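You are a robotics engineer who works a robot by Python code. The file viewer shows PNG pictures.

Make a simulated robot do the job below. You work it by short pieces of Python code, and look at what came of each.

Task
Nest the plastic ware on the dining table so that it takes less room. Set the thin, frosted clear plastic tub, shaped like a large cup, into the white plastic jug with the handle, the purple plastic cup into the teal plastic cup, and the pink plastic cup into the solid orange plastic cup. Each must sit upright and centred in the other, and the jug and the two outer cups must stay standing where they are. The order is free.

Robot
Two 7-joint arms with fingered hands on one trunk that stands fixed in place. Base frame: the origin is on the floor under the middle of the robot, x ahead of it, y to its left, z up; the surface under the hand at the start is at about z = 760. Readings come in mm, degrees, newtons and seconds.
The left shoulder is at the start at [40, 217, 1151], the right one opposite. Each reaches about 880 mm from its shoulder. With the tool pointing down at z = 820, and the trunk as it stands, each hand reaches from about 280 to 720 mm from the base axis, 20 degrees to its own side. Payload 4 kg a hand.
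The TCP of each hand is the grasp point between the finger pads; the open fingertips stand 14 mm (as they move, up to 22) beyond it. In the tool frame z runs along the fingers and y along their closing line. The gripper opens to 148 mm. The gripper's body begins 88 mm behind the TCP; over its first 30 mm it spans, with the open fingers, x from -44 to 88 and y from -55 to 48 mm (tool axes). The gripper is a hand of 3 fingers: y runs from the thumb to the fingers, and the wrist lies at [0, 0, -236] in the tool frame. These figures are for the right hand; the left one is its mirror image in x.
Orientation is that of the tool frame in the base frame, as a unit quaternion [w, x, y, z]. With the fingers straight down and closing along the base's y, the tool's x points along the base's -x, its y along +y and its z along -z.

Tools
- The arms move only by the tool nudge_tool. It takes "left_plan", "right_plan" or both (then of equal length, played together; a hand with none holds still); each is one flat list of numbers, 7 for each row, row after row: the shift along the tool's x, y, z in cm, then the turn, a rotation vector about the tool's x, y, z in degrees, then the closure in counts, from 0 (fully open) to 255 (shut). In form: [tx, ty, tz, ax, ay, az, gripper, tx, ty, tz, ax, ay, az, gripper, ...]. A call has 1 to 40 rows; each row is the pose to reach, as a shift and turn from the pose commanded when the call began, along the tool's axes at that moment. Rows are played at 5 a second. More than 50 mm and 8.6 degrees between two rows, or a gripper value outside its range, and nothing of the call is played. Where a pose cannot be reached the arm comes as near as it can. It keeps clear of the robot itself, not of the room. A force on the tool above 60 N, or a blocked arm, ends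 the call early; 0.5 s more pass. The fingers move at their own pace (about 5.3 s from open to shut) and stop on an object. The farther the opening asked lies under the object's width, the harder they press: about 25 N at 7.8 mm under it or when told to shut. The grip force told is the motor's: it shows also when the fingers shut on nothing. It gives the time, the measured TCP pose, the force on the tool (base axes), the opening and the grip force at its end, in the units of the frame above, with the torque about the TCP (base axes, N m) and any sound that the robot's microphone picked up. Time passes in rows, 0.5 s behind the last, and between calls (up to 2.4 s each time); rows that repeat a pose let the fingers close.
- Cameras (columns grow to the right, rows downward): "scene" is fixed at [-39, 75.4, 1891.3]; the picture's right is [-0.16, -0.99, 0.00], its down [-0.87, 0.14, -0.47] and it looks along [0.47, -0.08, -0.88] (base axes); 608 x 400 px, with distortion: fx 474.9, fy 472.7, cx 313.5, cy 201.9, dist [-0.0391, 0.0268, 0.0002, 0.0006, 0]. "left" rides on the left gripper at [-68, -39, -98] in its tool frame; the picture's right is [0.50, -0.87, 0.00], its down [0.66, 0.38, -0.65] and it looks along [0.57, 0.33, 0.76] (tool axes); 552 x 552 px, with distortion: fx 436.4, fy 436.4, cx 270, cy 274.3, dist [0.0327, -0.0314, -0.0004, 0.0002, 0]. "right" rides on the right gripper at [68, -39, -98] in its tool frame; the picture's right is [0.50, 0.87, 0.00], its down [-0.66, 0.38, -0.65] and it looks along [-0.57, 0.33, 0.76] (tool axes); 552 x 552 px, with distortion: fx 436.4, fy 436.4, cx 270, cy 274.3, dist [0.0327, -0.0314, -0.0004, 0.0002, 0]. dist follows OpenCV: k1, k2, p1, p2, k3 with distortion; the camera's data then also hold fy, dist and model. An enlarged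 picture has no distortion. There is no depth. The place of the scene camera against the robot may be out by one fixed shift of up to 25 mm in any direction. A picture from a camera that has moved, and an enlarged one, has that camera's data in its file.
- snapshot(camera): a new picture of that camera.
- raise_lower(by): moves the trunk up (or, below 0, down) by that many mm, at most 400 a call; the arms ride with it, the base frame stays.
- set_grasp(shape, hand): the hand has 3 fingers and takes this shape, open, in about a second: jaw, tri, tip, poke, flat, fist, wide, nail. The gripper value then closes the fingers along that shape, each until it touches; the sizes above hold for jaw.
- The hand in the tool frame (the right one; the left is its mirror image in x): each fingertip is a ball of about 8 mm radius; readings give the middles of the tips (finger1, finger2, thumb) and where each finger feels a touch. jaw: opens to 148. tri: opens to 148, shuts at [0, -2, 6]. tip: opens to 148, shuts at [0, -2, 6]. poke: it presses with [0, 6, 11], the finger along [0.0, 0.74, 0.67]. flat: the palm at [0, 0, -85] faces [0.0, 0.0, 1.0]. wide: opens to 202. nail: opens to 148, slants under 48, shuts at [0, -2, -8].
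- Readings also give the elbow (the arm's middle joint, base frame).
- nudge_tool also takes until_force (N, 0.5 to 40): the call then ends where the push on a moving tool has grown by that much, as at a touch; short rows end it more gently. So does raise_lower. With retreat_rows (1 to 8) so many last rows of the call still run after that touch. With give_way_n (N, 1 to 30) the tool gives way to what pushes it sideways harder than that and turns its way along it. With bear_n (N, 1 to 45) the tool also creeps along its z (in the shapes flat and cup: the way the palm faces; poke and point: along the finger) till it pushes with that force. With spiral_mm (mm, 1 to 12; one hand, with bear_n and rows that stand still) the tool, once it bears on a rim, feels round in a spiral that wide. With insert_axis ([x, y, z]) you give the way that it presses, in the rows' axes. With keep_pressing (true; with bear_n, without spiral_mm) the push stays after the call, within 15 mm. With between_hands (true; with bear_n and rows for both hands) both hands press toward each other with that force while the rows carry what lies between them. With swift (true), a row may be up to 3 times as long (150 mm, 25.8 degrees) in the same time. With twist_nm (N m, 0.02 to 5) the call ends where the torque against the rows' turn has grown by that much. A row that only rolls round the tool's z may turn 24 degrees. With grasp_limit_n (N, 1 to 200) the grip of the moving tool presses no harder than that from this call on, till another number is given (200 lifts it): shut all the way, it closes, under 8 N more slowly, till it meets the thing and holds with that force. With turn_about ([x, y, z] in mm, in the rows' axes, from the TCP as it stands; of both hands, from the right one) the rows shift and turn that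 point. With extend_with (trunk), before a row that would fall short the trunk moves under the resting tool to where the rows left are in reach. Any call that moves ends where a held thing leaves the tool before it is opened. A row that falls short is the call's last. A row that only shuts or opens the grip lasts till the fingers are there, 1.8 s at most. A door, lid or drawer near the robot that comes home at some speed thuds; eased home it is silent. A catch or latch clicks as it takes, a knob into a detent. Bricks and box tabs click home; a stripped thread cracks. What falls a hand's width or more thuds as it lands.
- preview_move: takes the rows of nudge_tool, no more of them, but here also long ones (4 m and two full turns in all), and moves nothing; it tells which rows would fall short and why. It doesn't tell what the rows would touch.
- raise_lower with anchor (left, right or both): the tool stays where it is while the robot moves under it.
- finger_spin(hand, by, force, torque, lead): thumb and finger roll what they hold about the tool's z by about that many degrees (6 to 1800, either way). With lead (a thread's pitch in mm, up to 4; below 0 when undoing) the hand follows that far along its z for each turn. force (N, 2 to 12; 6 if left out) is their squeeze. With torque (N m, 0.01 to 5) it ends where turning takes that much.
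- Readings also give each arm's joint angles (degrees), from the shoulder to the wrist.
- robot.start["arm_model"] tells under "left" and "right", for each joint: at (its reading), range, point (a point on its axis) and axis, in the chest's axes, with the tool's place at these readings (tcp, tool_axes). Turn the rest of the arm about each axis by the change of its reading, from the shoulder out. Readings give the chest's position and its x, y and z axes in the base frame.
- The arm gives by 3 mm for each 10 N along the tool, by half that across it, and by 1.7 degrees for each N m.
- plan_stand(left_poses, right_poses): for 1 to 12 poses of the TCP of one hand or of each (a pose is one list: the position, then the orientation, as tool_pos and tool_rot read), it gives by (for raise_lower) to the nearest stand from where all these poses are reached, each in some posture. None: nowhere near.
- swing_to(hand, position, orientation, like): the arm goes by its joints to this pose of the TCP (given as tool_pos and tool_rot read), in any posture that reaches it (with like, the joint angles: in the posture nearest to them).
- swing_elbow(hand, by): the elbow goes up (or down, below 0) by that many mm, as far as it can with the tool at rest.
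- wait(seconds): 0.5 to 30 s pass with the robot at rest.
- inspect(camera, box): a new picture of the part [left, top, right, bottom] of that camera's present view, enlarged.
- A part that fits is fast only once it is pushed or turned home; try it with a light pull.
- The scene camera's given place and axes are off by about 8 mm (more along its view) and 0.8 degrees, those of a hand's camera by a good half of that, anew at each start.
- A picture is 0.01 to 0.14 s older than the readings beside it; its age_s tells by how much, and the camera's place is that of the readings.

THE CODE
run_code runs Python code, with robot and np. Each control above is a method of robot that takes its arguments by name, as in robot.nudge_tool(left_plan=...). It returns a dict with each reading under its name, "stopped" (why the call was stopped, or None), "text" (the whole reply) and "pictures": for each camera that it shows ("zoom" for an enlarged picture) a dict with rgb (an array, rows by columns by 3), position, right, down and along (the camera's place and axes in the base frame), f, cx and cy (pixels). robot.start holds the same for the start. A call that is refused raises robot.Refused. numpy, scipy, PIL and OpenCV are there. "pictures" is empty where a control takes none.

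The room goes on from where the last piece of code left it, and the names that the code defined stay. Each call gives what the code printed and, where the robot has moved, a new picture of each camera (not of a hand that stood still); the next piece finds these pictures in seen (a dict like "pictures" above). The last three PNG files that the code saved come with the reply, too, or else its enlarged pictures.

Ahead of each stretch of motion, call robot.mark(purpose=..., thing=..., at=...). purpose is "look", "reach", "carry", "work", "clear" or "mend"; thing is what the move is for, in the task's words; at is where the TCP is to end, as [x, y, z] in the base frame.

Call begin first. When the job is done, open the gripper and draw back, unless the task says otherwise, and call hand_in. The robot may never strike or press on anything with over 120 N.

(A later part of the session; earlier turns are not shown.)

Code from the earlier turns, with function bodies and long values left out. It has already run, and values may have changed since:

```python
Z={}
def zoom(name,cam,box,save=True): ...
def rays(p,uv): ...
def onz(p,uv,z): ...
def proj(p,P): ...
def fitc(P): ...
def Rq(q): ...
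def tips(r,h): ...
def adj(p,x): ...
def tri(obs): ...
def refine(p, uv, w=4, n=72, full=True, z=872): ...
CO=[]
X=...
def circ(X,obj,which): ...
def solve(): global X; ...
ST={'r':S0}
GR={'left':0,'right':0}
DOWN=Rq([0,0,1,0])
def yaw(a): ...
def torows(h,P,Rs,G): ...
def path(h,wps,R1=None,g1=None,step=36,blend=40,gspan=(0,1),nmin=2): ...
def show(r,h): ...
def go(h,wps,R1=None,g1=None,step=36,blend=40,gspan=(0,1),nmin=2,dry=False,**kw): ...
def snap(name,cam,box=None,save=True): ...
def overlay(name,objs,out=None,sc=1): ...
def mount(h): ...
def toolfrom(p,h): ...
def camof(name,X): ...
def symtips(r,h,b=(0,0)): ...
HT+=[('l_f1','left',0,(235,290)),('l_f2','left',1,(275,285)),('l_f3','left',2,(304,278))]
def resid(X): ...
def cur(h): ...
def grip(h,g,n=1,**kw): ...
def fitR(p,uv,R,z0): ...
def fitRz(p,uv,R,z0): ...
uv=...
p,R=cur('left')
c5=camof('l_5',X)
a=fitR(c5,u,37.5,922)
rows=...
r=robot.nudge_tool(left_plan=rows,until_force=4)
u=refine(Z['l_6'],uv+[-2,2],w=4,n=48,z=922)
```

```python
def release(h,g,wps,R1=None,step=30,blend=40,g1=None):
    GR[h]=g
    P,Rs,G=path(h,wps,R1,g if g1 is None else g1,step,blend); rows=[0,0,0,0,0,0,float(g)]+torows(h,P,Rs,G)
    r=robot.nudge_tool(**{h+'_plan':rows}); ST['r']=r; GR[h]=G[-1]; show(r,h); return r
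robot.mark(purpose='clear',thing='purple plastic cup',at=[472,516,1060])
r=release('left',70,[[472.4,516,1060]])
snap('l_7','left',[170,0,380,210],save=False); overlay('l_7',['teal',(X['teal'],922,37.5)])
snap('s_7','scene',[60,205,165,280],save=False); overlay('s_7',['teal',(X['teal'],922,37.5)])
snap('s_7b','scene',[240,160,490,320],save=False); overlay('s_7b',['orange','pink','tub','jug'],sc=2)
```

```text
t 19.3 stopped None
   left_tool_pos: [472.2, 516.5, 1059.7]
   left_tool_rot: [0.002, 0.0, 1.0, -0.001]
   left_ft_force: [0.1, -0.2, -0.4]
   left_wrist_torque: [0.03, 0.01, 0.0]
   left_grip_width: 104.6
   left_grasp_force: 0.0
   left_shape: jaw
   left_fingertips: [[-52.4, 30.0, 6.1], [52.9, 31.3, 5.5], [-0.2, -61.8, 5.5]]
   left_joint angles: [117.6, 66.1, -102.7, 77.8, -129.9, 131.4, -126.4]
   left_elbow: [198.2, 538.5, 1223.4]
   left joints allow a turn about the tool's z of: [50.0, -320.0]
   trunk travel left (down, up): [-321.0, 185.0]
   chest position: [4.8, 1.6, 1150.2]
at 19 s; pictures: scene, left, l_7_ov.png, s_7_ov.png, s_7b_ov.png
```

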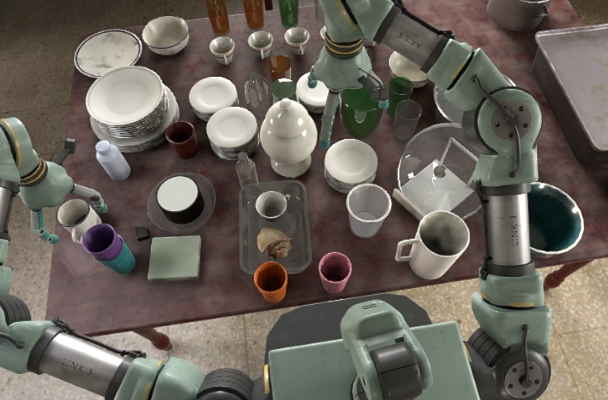

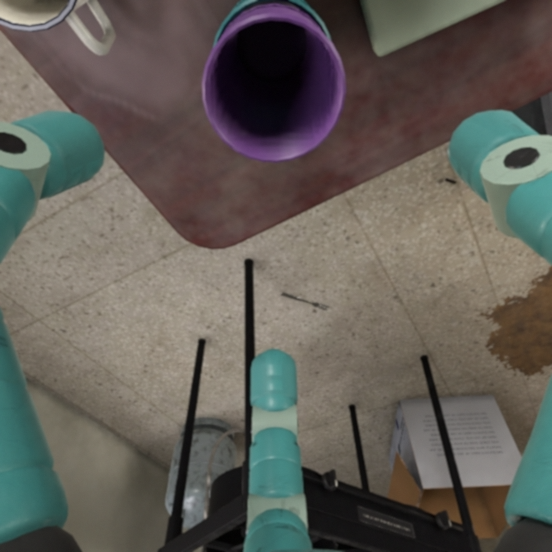

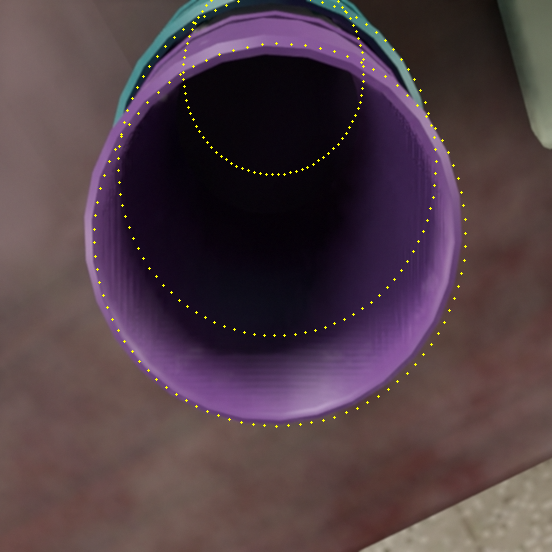

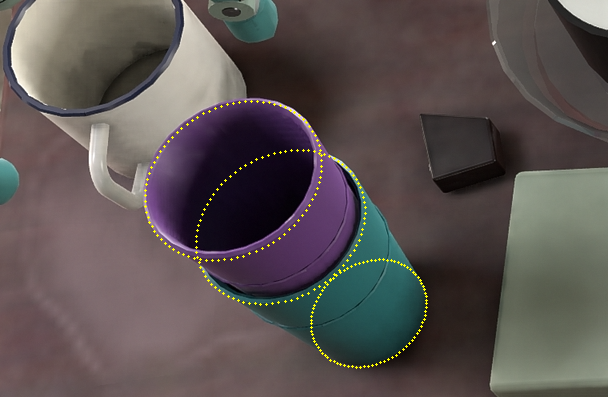

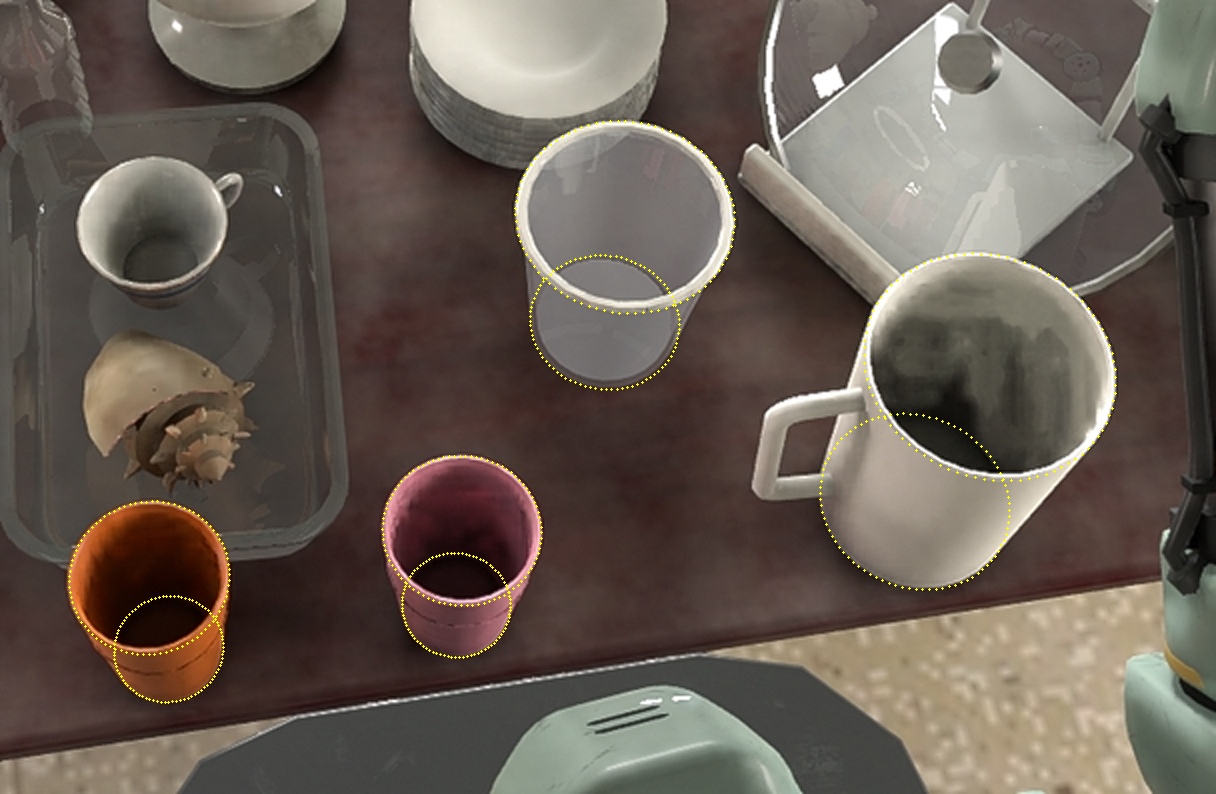

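```python
W=[[342.4,-7.3,1000],[342.4,-7.3,915]]
go('right',W,DOWN,60,blend=70,dry=True)
robot.mark(purpose='reach',thing='pink plastic cup',at=[342,-7,860])
r=go('right',W,DOWN,60,blend=70)
print(cur('right')[0])
snap('r_1','right',save=False); overlay('r_1',['pink','orange'],sc=2)
snap('s_8','scene',[240,160,490,320],save=False); overlay('s_8',['orange','pink','tub','jug'])
```

```text
14 every row is in reach
right fingertips at the last pose, as now bent (base frame): [[269.0, 32.0, 911.0], [411.0, 32.0, 911.0], [340.0, -91.0, 911.0]]
t 23.3 stopped None
   right_tool_pos: [340.9, -10.2, 917.0]
   right_tool_rot: [-0.001, 0.0, 1.0, -0.001]
   right_ft_force: [-0.2, -0.9, 0.5]
   right_wrist_torque: [0.0, -0.03, -0.02]
   right_grip_width: 113.4
   right_grasp_force: 0.1
   right_shape: jaw
   right_fingertips: [[55.6, 31.8, 6.5], [-56.3, 31.9, 5.9], [-0.5, -65.2, 6.4]]
   right_joint angles: [90.3, 15.3, -89.3, 124.6, -125.1, 110.1, 163.7]
   right_elbow: [401.5, -283.8, 1153.1]
   right joints allow a turn about the tool's z of: [40.0, -350.0]
   trunk travel left (down, up): [-321.0, 185.0]
   chest position: [4.6, 1.5, 1150.2]
[339.65962396  -9.16899936 917.02443188]
at 23 s; pictures: scene, right, r_1_ov.png, s_8_ov.png
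```

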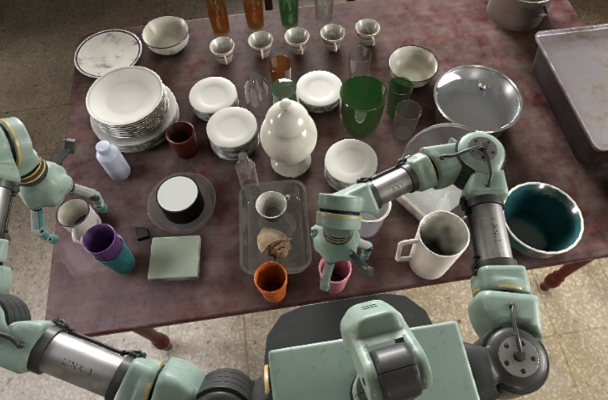

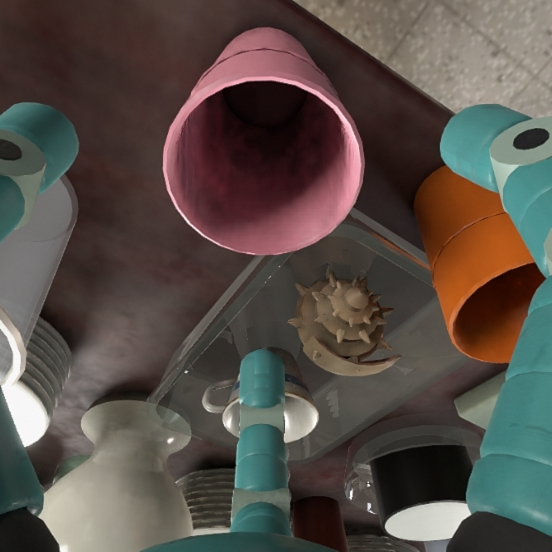

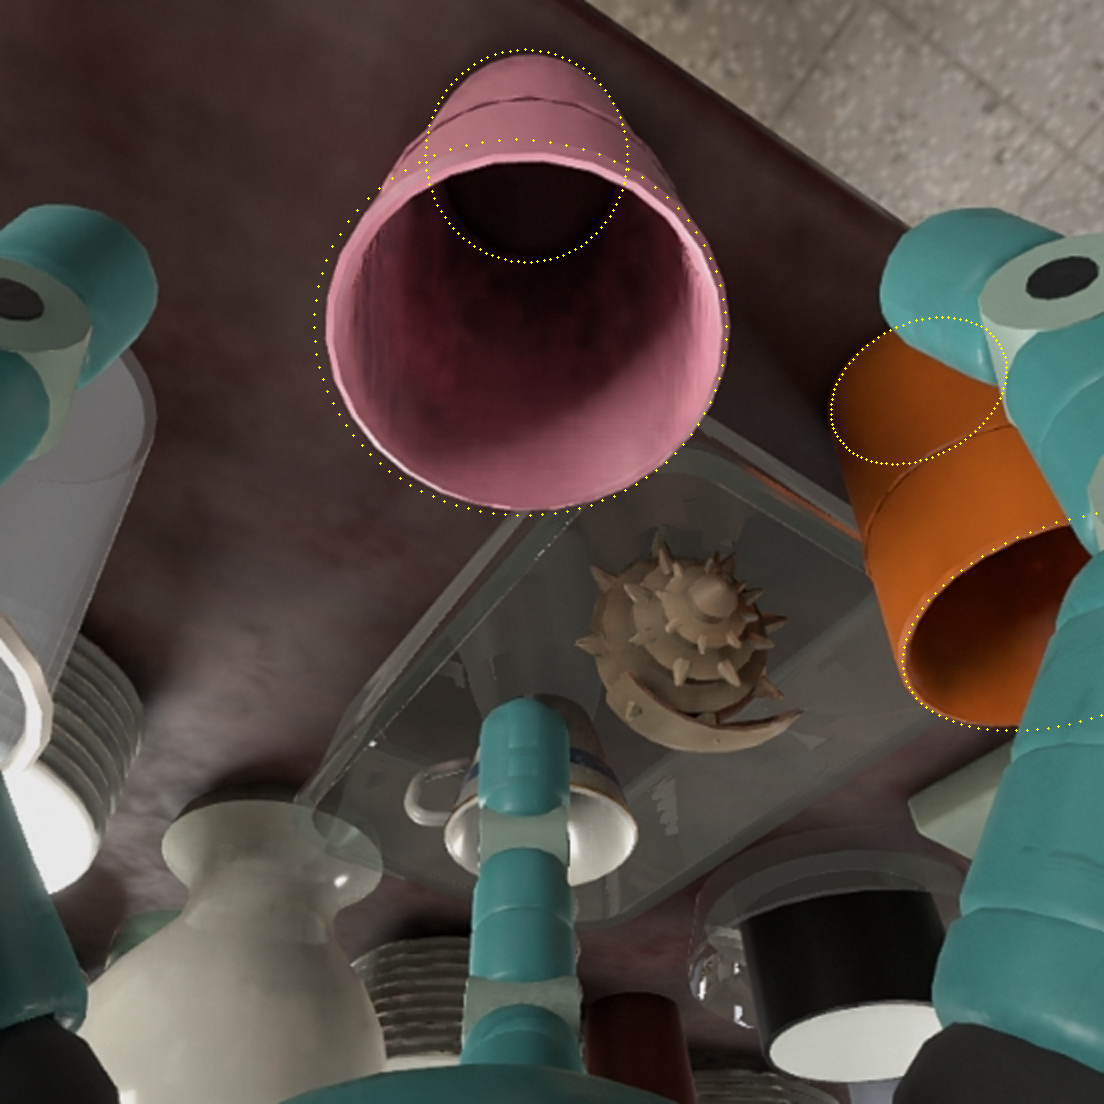

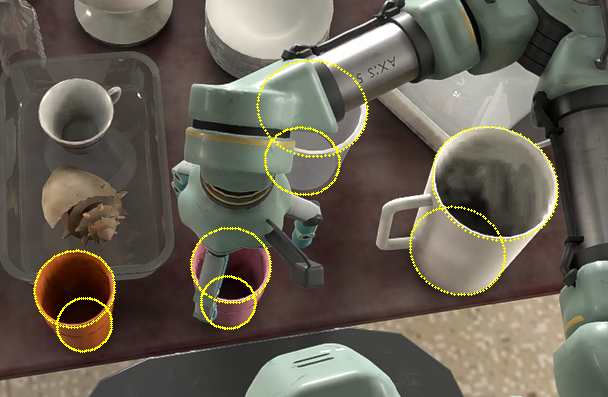

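```python
snap('r_f1','right',[0,85,110,195]);snap('r_f2','right',[207,317,317,427]);snap('r_f3','right',[415,85,525,195])
```

```text
at 23 s; pictures: r_f1.png, r_f2.png, r_f3.png
```

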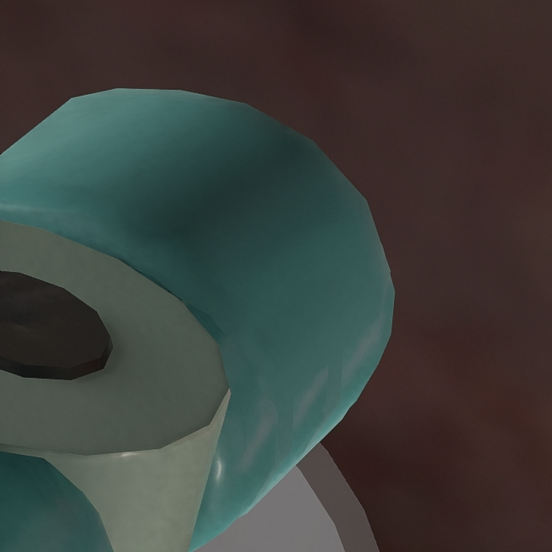

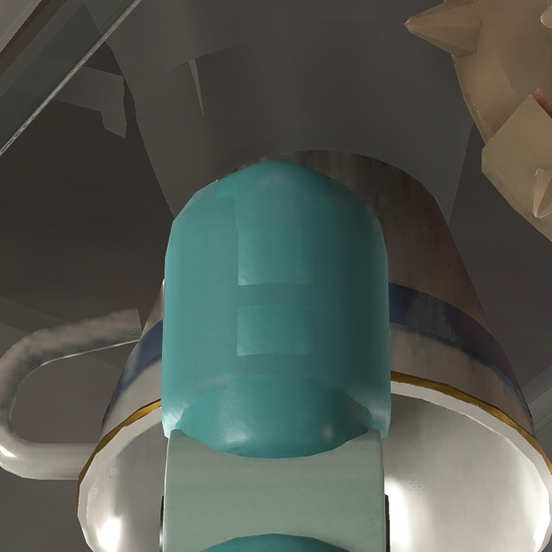

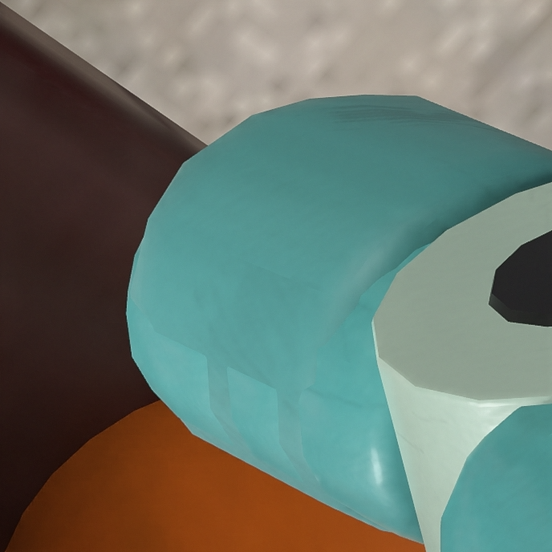

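```python
HT+=[('r_f1','right',2,(217,271)),('r_f2','right',1,(276,270)),('r_f3','right',0,(304,281))]
h2=lambda a:np.array(a,float)/2-.25
up=h2([(326,330),(338,265),(372,208),(420,174),(470,158),(530,153),(600,165),(660,200),(708,255),(729,330),(718,395),(680,455),(610,497),(535,510),(460,499),(390,460),(342,398)])
CO.append(('r_1','pink','rim',up,0.4))
CO.append(('r_1','pink','base',h2([(452,97),(472,74),(500,59),(532,54),(565,60),(592,77),(610,100)]),0.8))
CO.append(('r_1','orange','base',h2([(885,333),(858,354),(838,380),(828,410),(833,440)]),0.8))
CO.append(('r_1','orange','rim',h2([(1065,519),(1010,535),(960,563),(920,600),(900,640),(901,680),(925,708),(965,723),(1015,727)]),0.6))
CO.append(('r_1','tub','base',h2([(132,352),(148,378),(156,410),(152,445)]),1.0))
CO.append(('r_1','tub','rim',h2([(8,618),(35,655),(50,700),(48,740),(30,765)]),1.5))
solve()
overlay('r_1',['pink','orange','tub'],sc=2)
```

```text
cs [ 4.02 12.38  7.87  0.58 -0.28  0.75] +- [2.5 2.2 1.9 0.1 0.1 0.1]
cl [-1.2   1.76 -2.52  0.37 -0.21 -0.08] +- [0.6 0.5 1.  0.1 0.1 0.1]
cr [ 2.61  0.7  -3.98 -0.19 -0.16 -0.41] +- [0.7 0.4 1.1 0.1 0.1 0.2]
zt [760.1] +- [1.3]
cup [109.83  37.52  28.  ] +- [0.8 0.1 0.3]
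teal [471.52 514.81] +- [0.9 0.8]
purple [349.95 270.09] +- [0.6 0.5]
orange [340.19 140.69] +- [0.5 0.4]
pink [340.45  -8.33] +- [0.5 0.4]
tub [ 487.58 -116.81  122.62   54.77   40.88] +- [1.1 0.8 1.3 0.2 0.6]
jug [ 359.74 -256.45  171.71   57.36   49.38] +- [1.5 1.2 2.7 0.3 1.1]
plates [ 657.39 -109.83   57.18   72.51    0.  ] +- [2.4 1.1 3.7 0.5 1. ]
knob [ 719.61   50.23 1007.89] +- [5.4 1.7 6.4]
purple2 [408.99 286.77] +- [0.5 0.4]
tb [-0.39 -0.31] +- [0.4 0.9]
cost 74.06192217117986 406
at 23 s; pictures: r_1_ov.png
```

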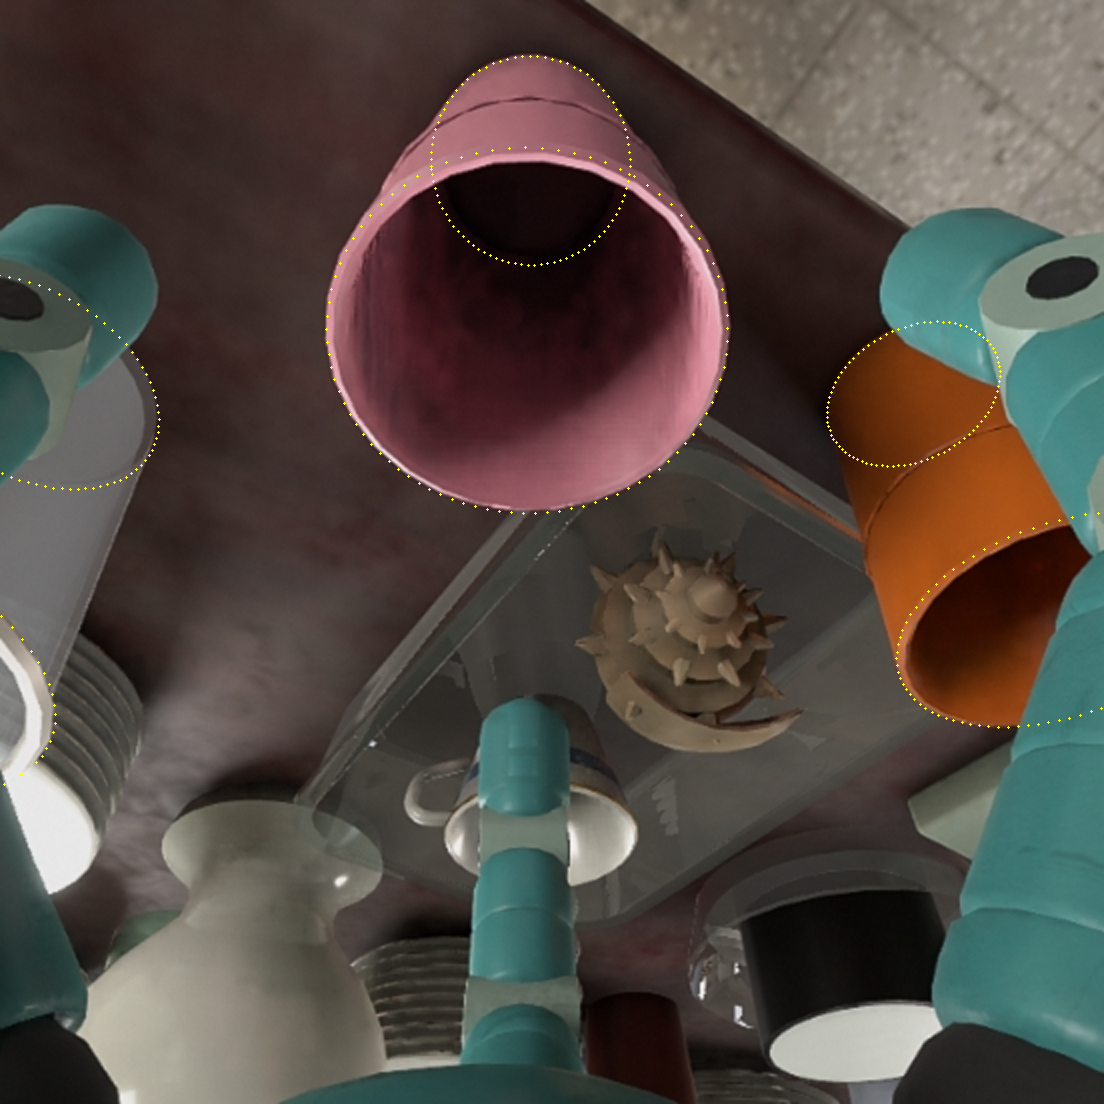

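```python
r=go('right',[[340.5,-7.8,858]],yaw(10),88,step=24)
p,R=cur('right');print(p)
snap('r_2','right',save=False); overlay('r_2',['pink'])
def track(name,c,z,Rr,w=6):
    th=np.linspace(0,2*np.pi,24,endpoint=False); C=camof(name,X)
    u=proj(C,np.c_[c[0]+Rr*np.cos(th),c[1]+Rr*np.sin(th),np.full(24,z)])
    u=refine(Z[name],u,w=w,n=60,z=z); return u,fitR(C,u,Rr,z)
u,a=track('r_2',X['pink'],870,37.5,4); print(a)
```

```text
t 24.8 stopped None
   right_tool_pos: [342.5, -8.2, 858.8]
   right_tool_rot: [-0.001, -0.088, 0.996, 0.0]
   right_ft_force: [-0.8, -0.4, -0.9]
   right_wrist_torque: [-0.01, 0.01, -0.04]
   right_grip_width: 96.3
   right_grasp_force: 0.0
   right_shape: jaw
   right_fingertips: [[48.3, 28.1, 5.1], [-48.7, 27.5, 6.0], [0.2, -56.9, 5.7]]
   right_joint angles: [85.4, 14.8, -96.2, 123.3, -130.7, 104.3, 156.1]
   right_elbow: [397.8, -280.2, 1118.8]
   right joints allow a turn about the tool's z of: [40.0, -350.0]
   trunk travel left (down, up): [-321.0, 185.0]
   chest position: [4.5, 1.6, 1150.2]
[341.24513684  -8.05577748 857.92784513]
(array([341.63,  -7.68, 867.97]), np.float64(0.85))
at 25 s; pictures: scene, right, r_2_ov.png
```

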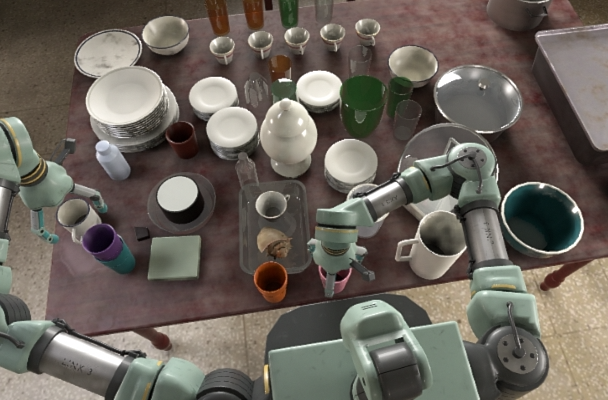

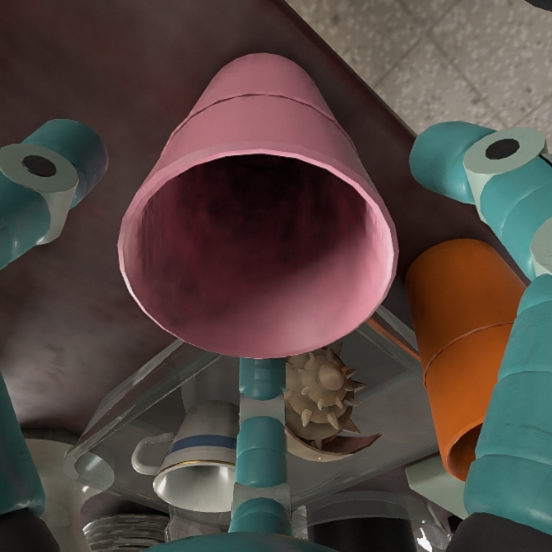

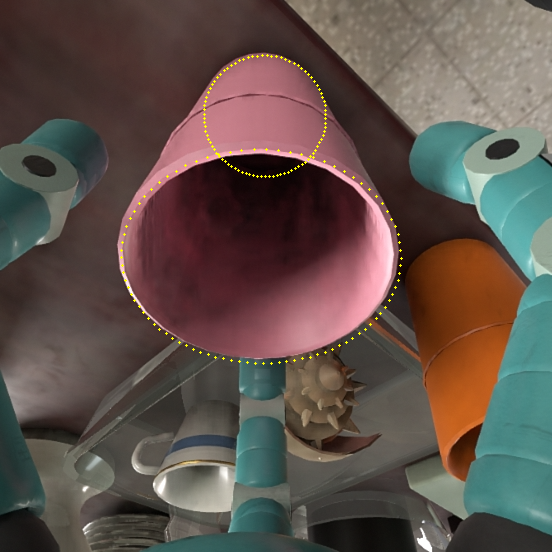

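```python
r=grip('right',255,1,grasp_limit_n=10)
p,R=cur('right')
W=[[p[0],p[1],1002],[340.2,141.2,1002],[340.2,141.2,984]]
P=go('right',W,yaw(35),255,blend=[60,30],step=34,dry=True); print(P.round(0))
```

```text
t 26.8 stopped None
   right_tool_pos: [342.6, -8.4, 858.7]
   right_tool_rot: [-0.001, -0.088, 0.996, 0.001]
   right_ft_force: [-0.3, -0.3, -0.1]
   right_mean force: [0.1, 0.04, -0.09]
   right_wrist_torque: [0.0, -0.02, -0.03]
   right_grip_width: 62.3
   right_grasp_force: 10.2
   right_shape: jaw
   right_fingertips: [[35.3, 20.2, 5.7], [-34.1, 20.1, 6.1], [0.2, -38.5, 5.8]]
   right_touch: [[31.2, 18.5, 5.8], [-28.8, 17.8, 5.6], [0.8, -33.1, 5.9]]
   right_joint angles: [85.4, 14.9, -96.2, 123.3, -130.7, 104.2, 156.1]
   right_elbow: [398.6, -280.4, 1115.9]
   right joints allow a turn about the tool's z of: [40.0, -350.0]
   trunk travel left (down, up): [-321.0, 185.0]
   chest position: [4.6, 1.5, 1150.2]
12 every row is in reach
right fingertips at the last pose, as now bent (base frame): [[300.0, 140.0, 978.0], [357.0, 178.0, 978.0], [363.0, 111.0, 978.0]]
[[ 341.   -8.  861.]
 [ 341.   -8.  876.]
 [ 341.   -8.  904.]
 [ 341.   -8.  935.]
 [ 341.   -5.  967.]
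 [ 341.   13.  992.]
 [ 341.   43. 1002.]
 [ 341.   74. 1002.]
 [ 340.  106. 1002.]
 [ 340.  133.  998.]
 [ 340.  141.  987.]
 [ 340.  141.  984.]]
at 27 s; pictures: scene, right
```

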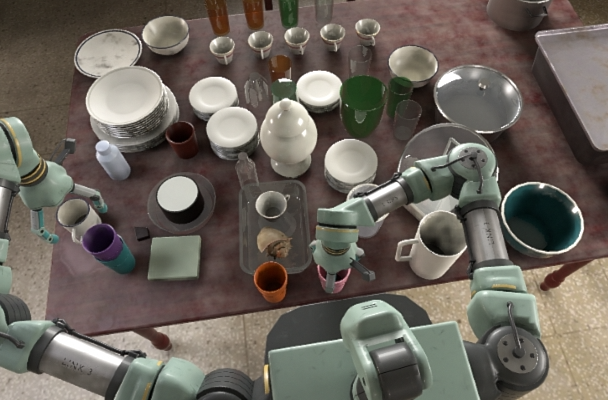

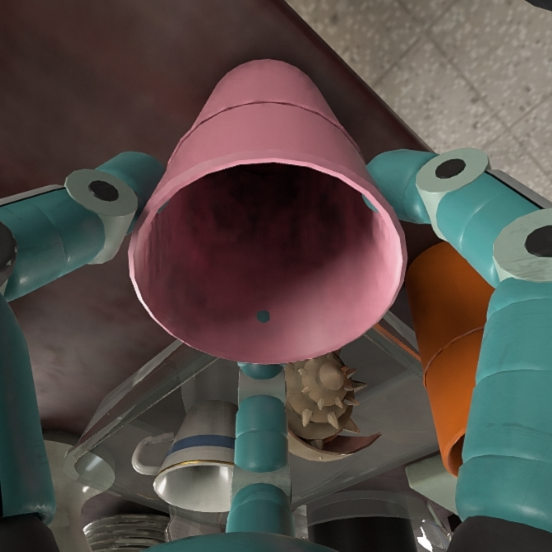

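```python
robot.mark(purpose='carry',thing='pink plastic cup',at=[341,139,910])
W=[[p[0],p[1],1000],[341.2,139.3,1000],[341.2,139.3,982]]
r=go('right',W,yaw(35),255,blend=[60,30],step=32)
print(cur('right')[0])
snap('r_3','right',save=False); overlay('r_3',['orange'],sc=2)
snap('s_9','scene',[205,225,340,315],save=False); overlay('s_9',['orange'])
```

```text
t 29.8 stopped None
   right_tool_pos: [341.3, 141.5, 981.1]
   right_tool_rot: [-0.004, -0.297, 0.955, -0.001]
   right_ft_force: [0.3, 0.6, 0.1]
   right_wrist_torque: [-0.01, 0.02, -0.02]
   right_grip_width: 62.8
   right_grasp_force: 9.9
   right_shape: jaw
   right_fingertips: [[36.5, 21.2, 6.0], [-34.1, 20.1, 6.1], [0.2, -38.5, 5.8]]
   right_touch: [[31.1, 17.5, 4.8], [-27.9, 18.4, 5.1], [1.3, -33.6, 5.1]]
   right_joint angles: [101.0, -8.1, -88.0, 98.9, -113.4, 107.7, 128.1]
   right_elbow: [391.6, -138.9, 1218.8]
   right joints allow a turn about the tool's z of: [70.0, -300.0]
   trunk travel left (down, up): [-321.0, 185.0]
   chest position: [4.7, 2.9, 1149.2]
[339.9217376  141.29379146 980.37008039]
at 30 s; pictures: scene, right, r_3_ov.png, s_9_ov.png
```

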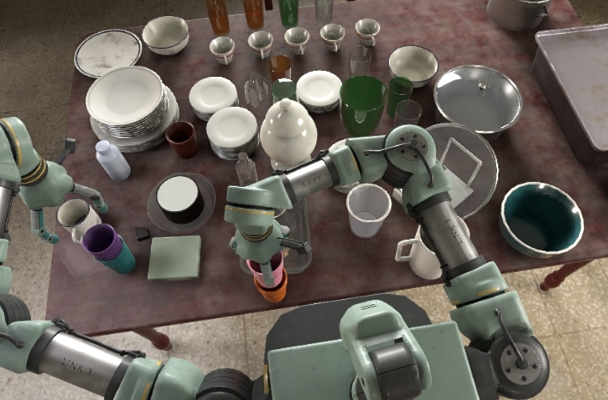

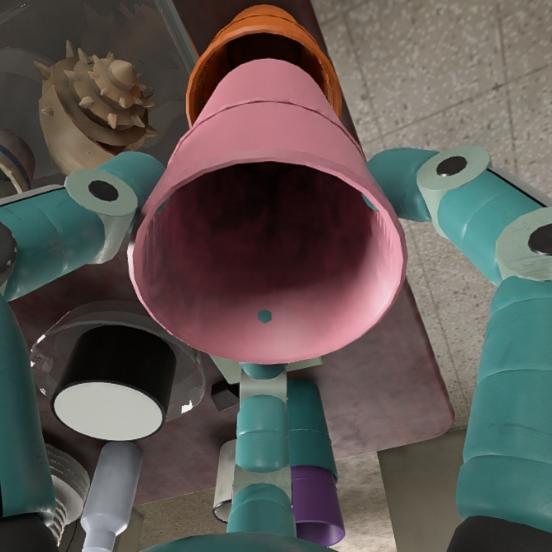

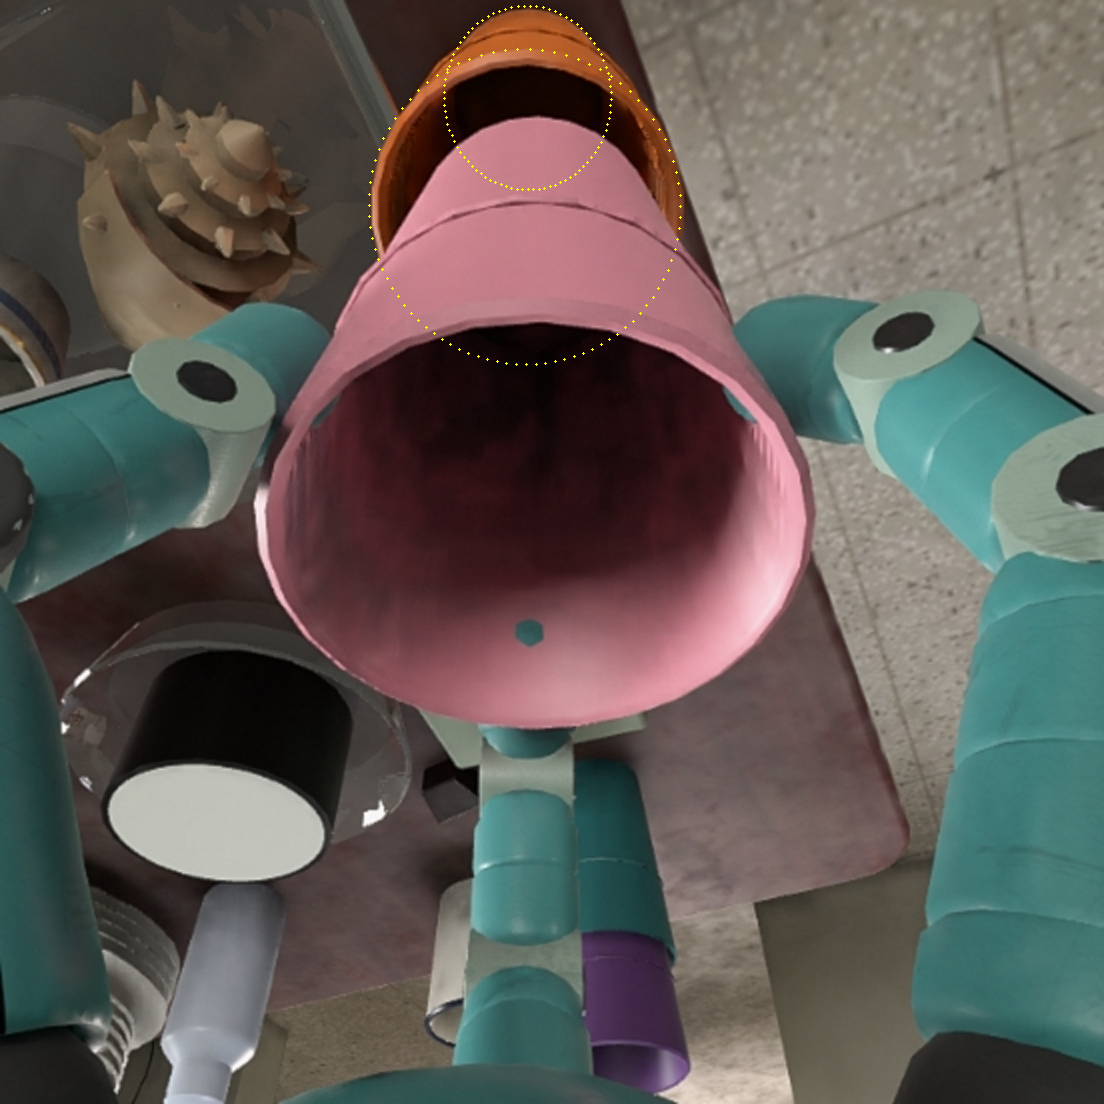

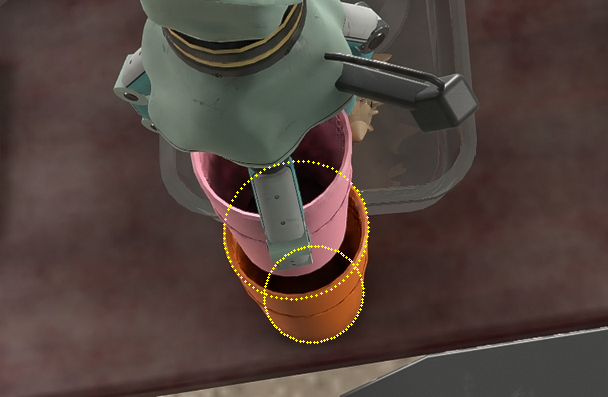

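```python
C=camof('r_3',X)
a=fitR(C,h2([(256,515),(272,445),(320,378),(400,325),(535,298),(650,318),(745,375),(797,440),(816,515),(797,592),(735,662),(640,712),(535,728),(430,712),(340,668),(275,595)]),37.5,992);print('pink rim',a)
print('pink base',fitRz(C,h2([(440,168),(463,142),(495,124),(537,117),(580,124),(612,145),(634,172)]),28,a[0][2]-109))
ut=h2([(380,255),(372,205),(380,160),(405,112),(445,76),(530,52),(600,72),(648,110),(676,158),(685,205),(682,240)])
print('orange rim',fitRz(C,ut,37.5,870),fitR(C,ut,37.5,870))
print('orange base',fitRz(C,h2([(470,35),(495,17),(530,9),(563,15),(588,33)]),28,761))
print(np.degrees((cur('right')[1]*yaw(35).inv()).as_rotvec()))
```

```text
pink rim (array([337.88, 141.52, 992.51]), np.float64(0.15))
pink base (array([337.97, 142.28]), np.float64(0.33))
orange rim (array([339.58, 141.61]), np.float64(0.19)) (array([339.47, 141.44, 871.32]), np.float64(0.12))
orange base (array([339.43, 141.74]), np.float64(0.18))
[-0.05049527  0.28989953 -0.41014885]
at 30 s; pictures: none, as the robot has not moved
```

```python
p,R=cur('right')
r=go('right',[p+[1.6,-0.4,-20],p+[1.6,-0.4,-95]],R,255,blend=8,step=8,until_force=4)
p,R=cur('right');print(p)
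snap('r_4','right',save=False); overlay('r_4',['orange',(X['orange'],922,37.5)],sc=2)
snap('s_10','scene',[215,235,330,310],save=False); overlay('s_10',['orange'])
```

```text
t 33.6 stopped stopped in row 12 (right hand): the force on the tool changed by as much as was asked; the commanded pose now lies on the row's line, as far along as the tool got
   right_tool_pos: [344.4, 140.9, 918.5]
   right_tool_rot: [-0.004, -0.299, 0.954, -0.003]
   right_ft_force: [-1.0, -0.4, 1.1]
   right_wrist_torque: [-0.03, -0.01, -0.02]
   right_grip_width: 62.9
   right_grasp_force: 9.9
   right_shape: jaw
   right_fingertips: [[34.9, 21.0, 5.9], [-34.1, 20.1, 6.1], [0.2, -38.5, 5.8]]
   right_touch: [[31.5, 17.5, 4.9], [-30.0, 19.2, 5.5], [1.2, -32.6, 4.5]]
   right_joint angles: [94.8, -8.3, -93.4, 99.7, -118.1, 103.2, 130.6]
   right_elbow: [397.2, -134.5, 1178.5]
   right joints allow a turn about the tool's z of: [70.0, -300.0]
   trunk travel left (down, up): [-321.0, 185.0]
   chest position: [4.9, 3.1, 1149.1]
   stopped in row 12 (right hand): the force on the tool changed by as much as was asked; the commanded pose now lies on the row's line, as far along as the tool got
[343.99677869 139.85097731 918.4492408 ]
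at 34 s; pictures: scene, right, r_4_ov.png, s_10_ov.png
```

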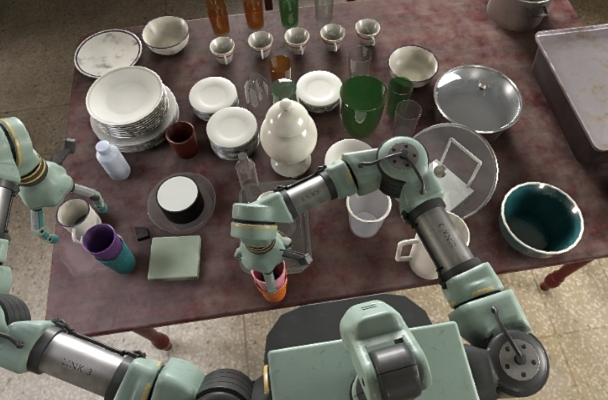

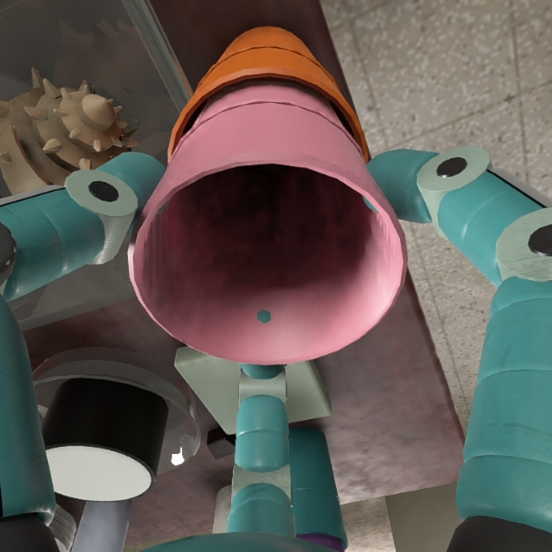

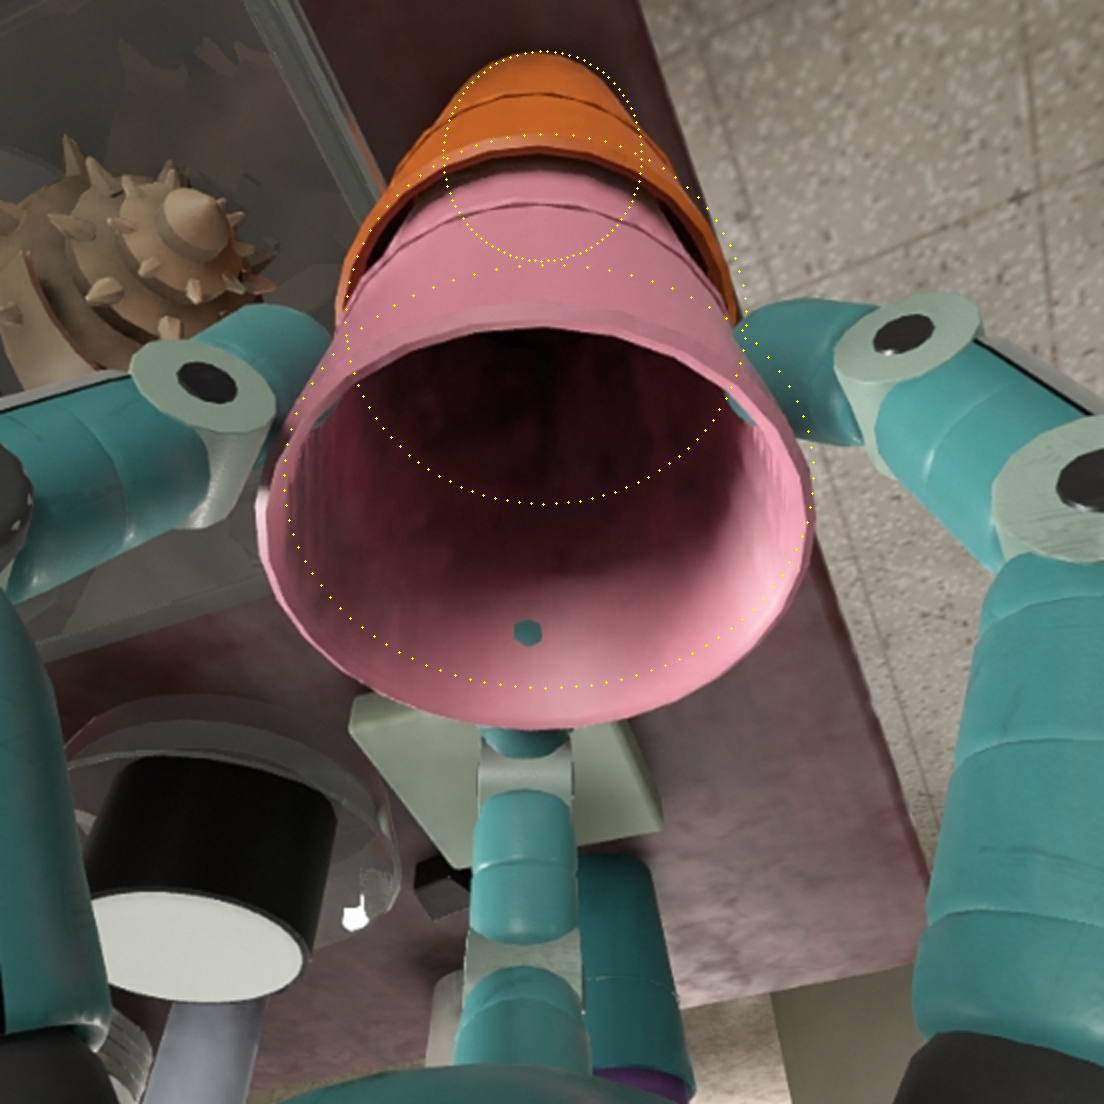

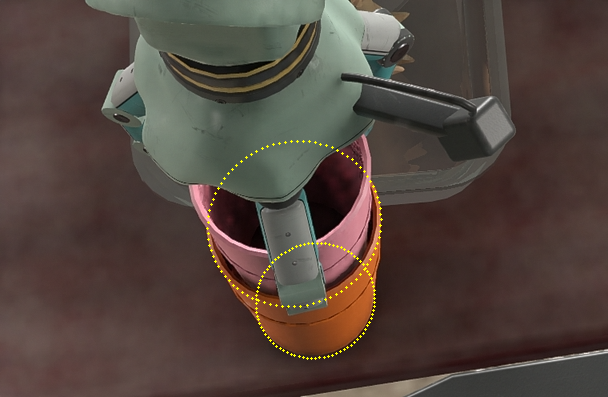

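```python
robot.mark(purpose='work',thing='pink plastic cup',at=[342,141,910])
p,R=cur('right')
P=[p+np.array(d) for d in ([-1.2,0.5,0],[-2.4,1.0,-0.3],[-2.4,1.0,-1.5],[-2.4,1,-3.5],[-2.4,1,-6],[-2.4,1,-8.5],[-2.4,1,-11],[-2.4,1,-13.5],[-2.4,1,-16],[-2.4,1,-18.5],[-2.4,1,-21],[-2.4,1,-23.5],[-2.4,1,-26])]
r=robot.nudge_tool(right_plan=torows('right',P,[R]*len(P),[255]*len(P)),until_force=6); ST['r']=r; show(r,'right')
p,R=cur('right');print(p)
snap('r_5','right',save=False); overlay('r_5',['orange',(X['orange'],922,37.5)],sc=2)
```

```text
t 35.4 stopped stopped in row 6 (right hand): the force on the tool changed by as much as was asked; the commanded pose now lies on the row's line, as far along as the tool got
   right_tool_pos: [340.6, 142.1, 918.8]
   right_tool_rot: [-0.003, -0.299, 0.954, -0.003]
   right_ft_force: [0.1, -0.6, 1.5]
   right_wrist_torque: [-0.01, 0.01, -0.01]
   right_grip_width: 62.9
   right_grasp_force: 10.2
   right_shape: jaw
   right_fingertips: [[34.9, 21.0, 5.9], [-34.1, 20.1, 6.1], [0.2, -38.5, 5.8]]
   right_touch: [[31.2, 18.5, 5.2], [-29.6, 18.9, 4.7], [0.3, -32.8, 4.9]]
   right_joint angles: [94.7, -8.5, -93.3, 99.9, -118.2, 103.2, 131.1]
   right_elbow: [393.1, -132.5, 1177.4]
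   right joints allow a turn about the tool's z of: [70.0, -310.0]
   trunk travel left (down, up): [-321.0, 185.0]
   chest position: [4.7, 2.9, 1149.2]
   stopped in row 6 (right hand): the force on the tool changed by as much as was asked; the commanded pose now lies on the row's line, as far along as the tool got
[340.53897299 141.99283158 918.53121756]
at 35 s; pictures: scene, r_5_ov.png
```

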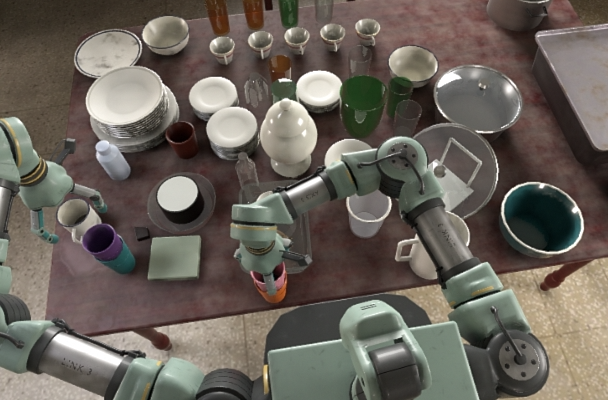

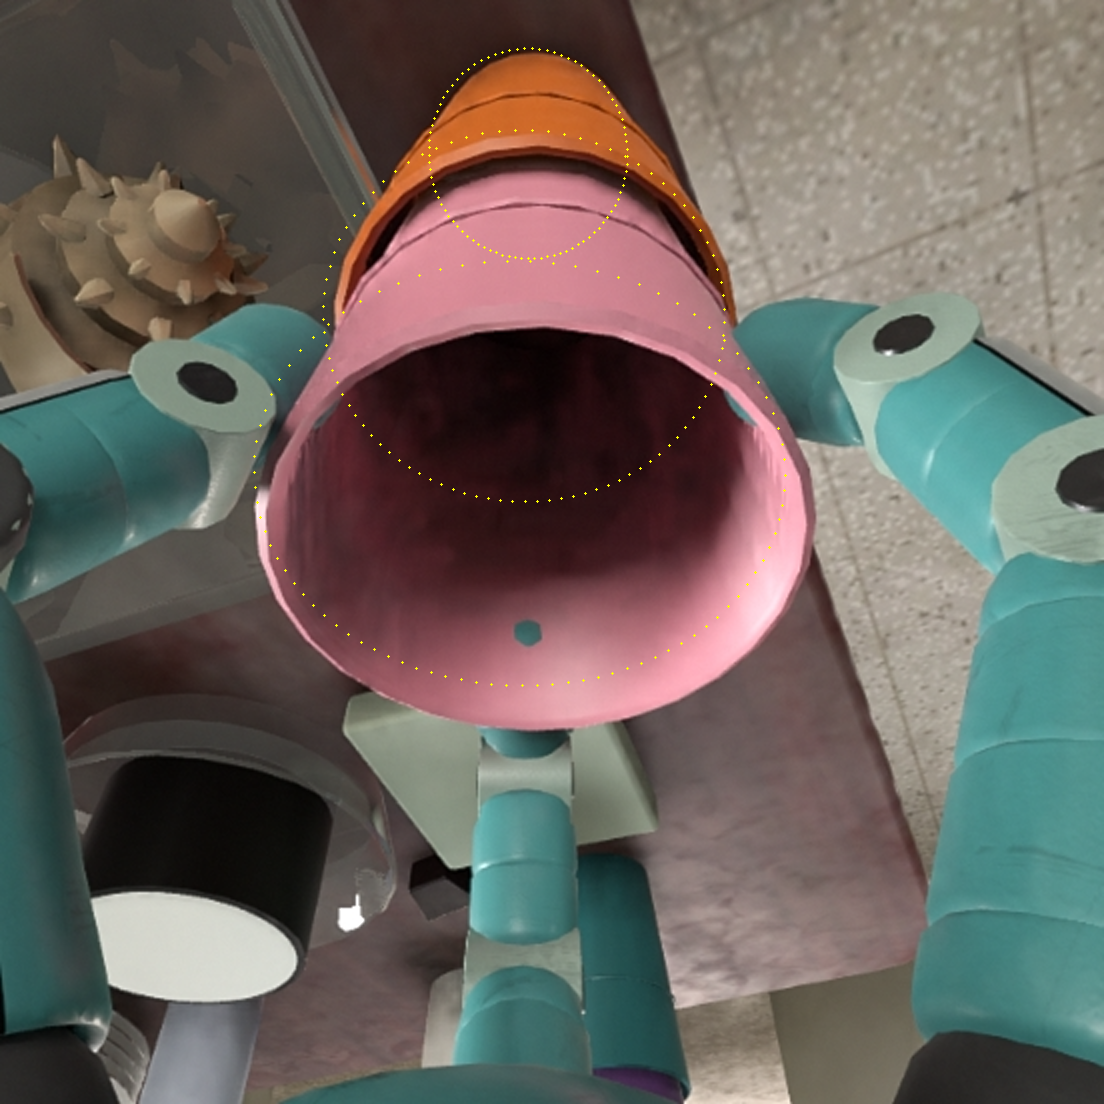

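```python
snap('r_5z','right',[153,10,383,240])
snap('s_11','scene',[235,258,305,306])
snap('r_5t','right',[270,410,370,550])
C=camof('r_5',X)
print('pink rim',fitR(C,h2([(256,515),(272,445),(320,380),(400,328),(535,302),(650,321),(745,378),(797,442),(816,515),(797,592),(735,662),(640,713),(535,730),(430,713),(340,668),(275,595)]),37.5,930))
print('orange rim',fitRz(C,h2([(335,310),(343,262),(372,210),(420,166),(470,145),(535,136),(600,145),(655,168),(700,212),(728,265),(737,312)]),37.5,870.5))
```

```text
pink rim (array([338.69, 142.59, 930.52]), np.float64(0.17))
orange rim (array([338.33, 141.98]), np.float64(0.19))
at 35 s; pictures: r_5z.png, s_11.png, r_5t.png
```

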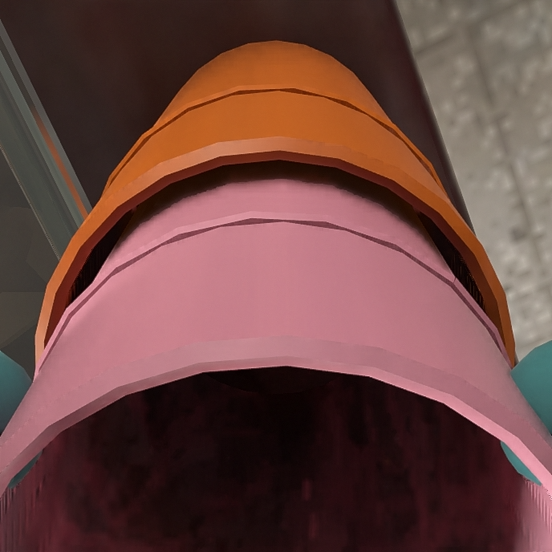

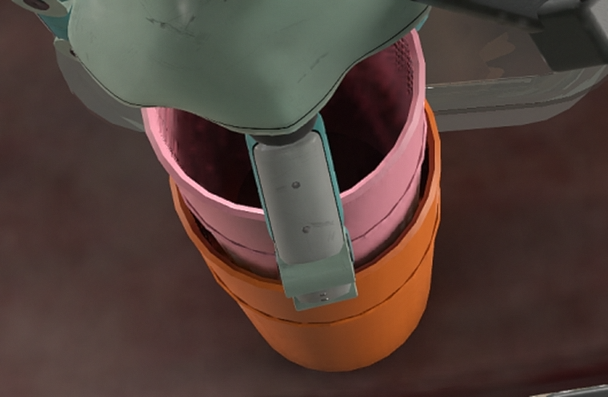

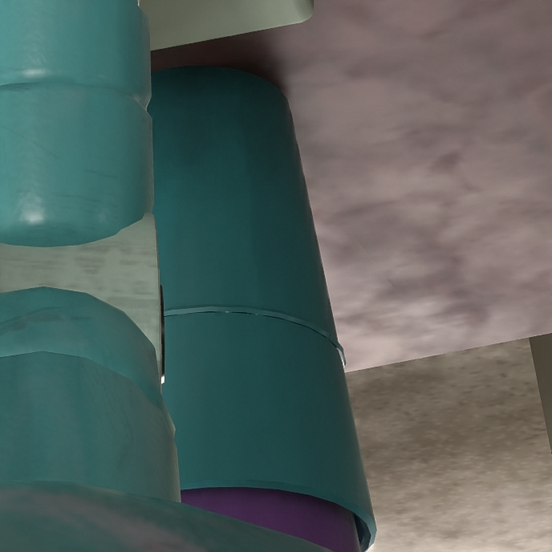

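```python
robot.mark(purpose='work',thing='pink plastic cup',at=[341,142,907])
p,R=cur('right')
dz=[2,4,4,3,1,-1.5,-4,-6.5,-9,-11.5,-14,-16.5,-19,-21.5,-24,-26.5,-29,-31.5]
an=[0,3,9,14,15]+[15]*13
rows=[]
for d,a in zip(dz,an): rows+=[0,0,-d/10,0,0,a,255]
r=robot.nudge_tool(right_plan=rows,until_force=6,turn_about=[1.0,1.5,0]); ST['r']=r; show(r,'right')
p,R=cur('right');print(p)
snap('r_6','right',save=False); overlay('r_6',['orange',(X['orange'],922,37.5)],sc=2)
snap('s_12','scene',[235,258,305,306])
```

```text
t 37.6 stopped stopped in row 8 (right hand): the force on the tool changed by as much as was asked; the commanded pose now lies on the row's line, as far along as the tool got
   right_tool_pos: [341.5, 142.3, 918.5]
   right_tool_rot: [-0.001, -0.174, 0.985, -0.005]
   right_ft_force: [0.3, 0.0, 1.7]
   right_wrist_torque: [0.02, 0.01, 0.02]
   right_grip_width: 62.9
   right_grasp_force: 10.1
   right_shape: jaw
   right_fingertips: [[34.9, 21.0, 5.9], [-34.1, 20.1, 6.1], [0.2, -38.5, 5.8]]
   right_touch: [[30.1, 17.9, 4.8], [-29.3, 18.9, 5.3], [0.2, -32.5, 4.6]]
   right_joint angles: [93.6, -8.5, -92.2, 100.2, -120.4, 105.5, 145.3]
   right_elbow: [396.4, -131.6, 1171.9]
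   right joints allow a turn about the tool's z of: [50.0, -320.0]
   trunk travel left (down, up): [-321.0, 185.0]
   chest position: [4.7, 2.9, 1149.2]
   stopped in row 8 (right hand): the force on the tool changed by as much as was asked; the commanded pose now lies on the row's line, as far along as the tool got
[340.2877011  141.22212264 917.43526421]
at 38 s; pictures: scene, right, r_6_ov.png, s_12.png
```

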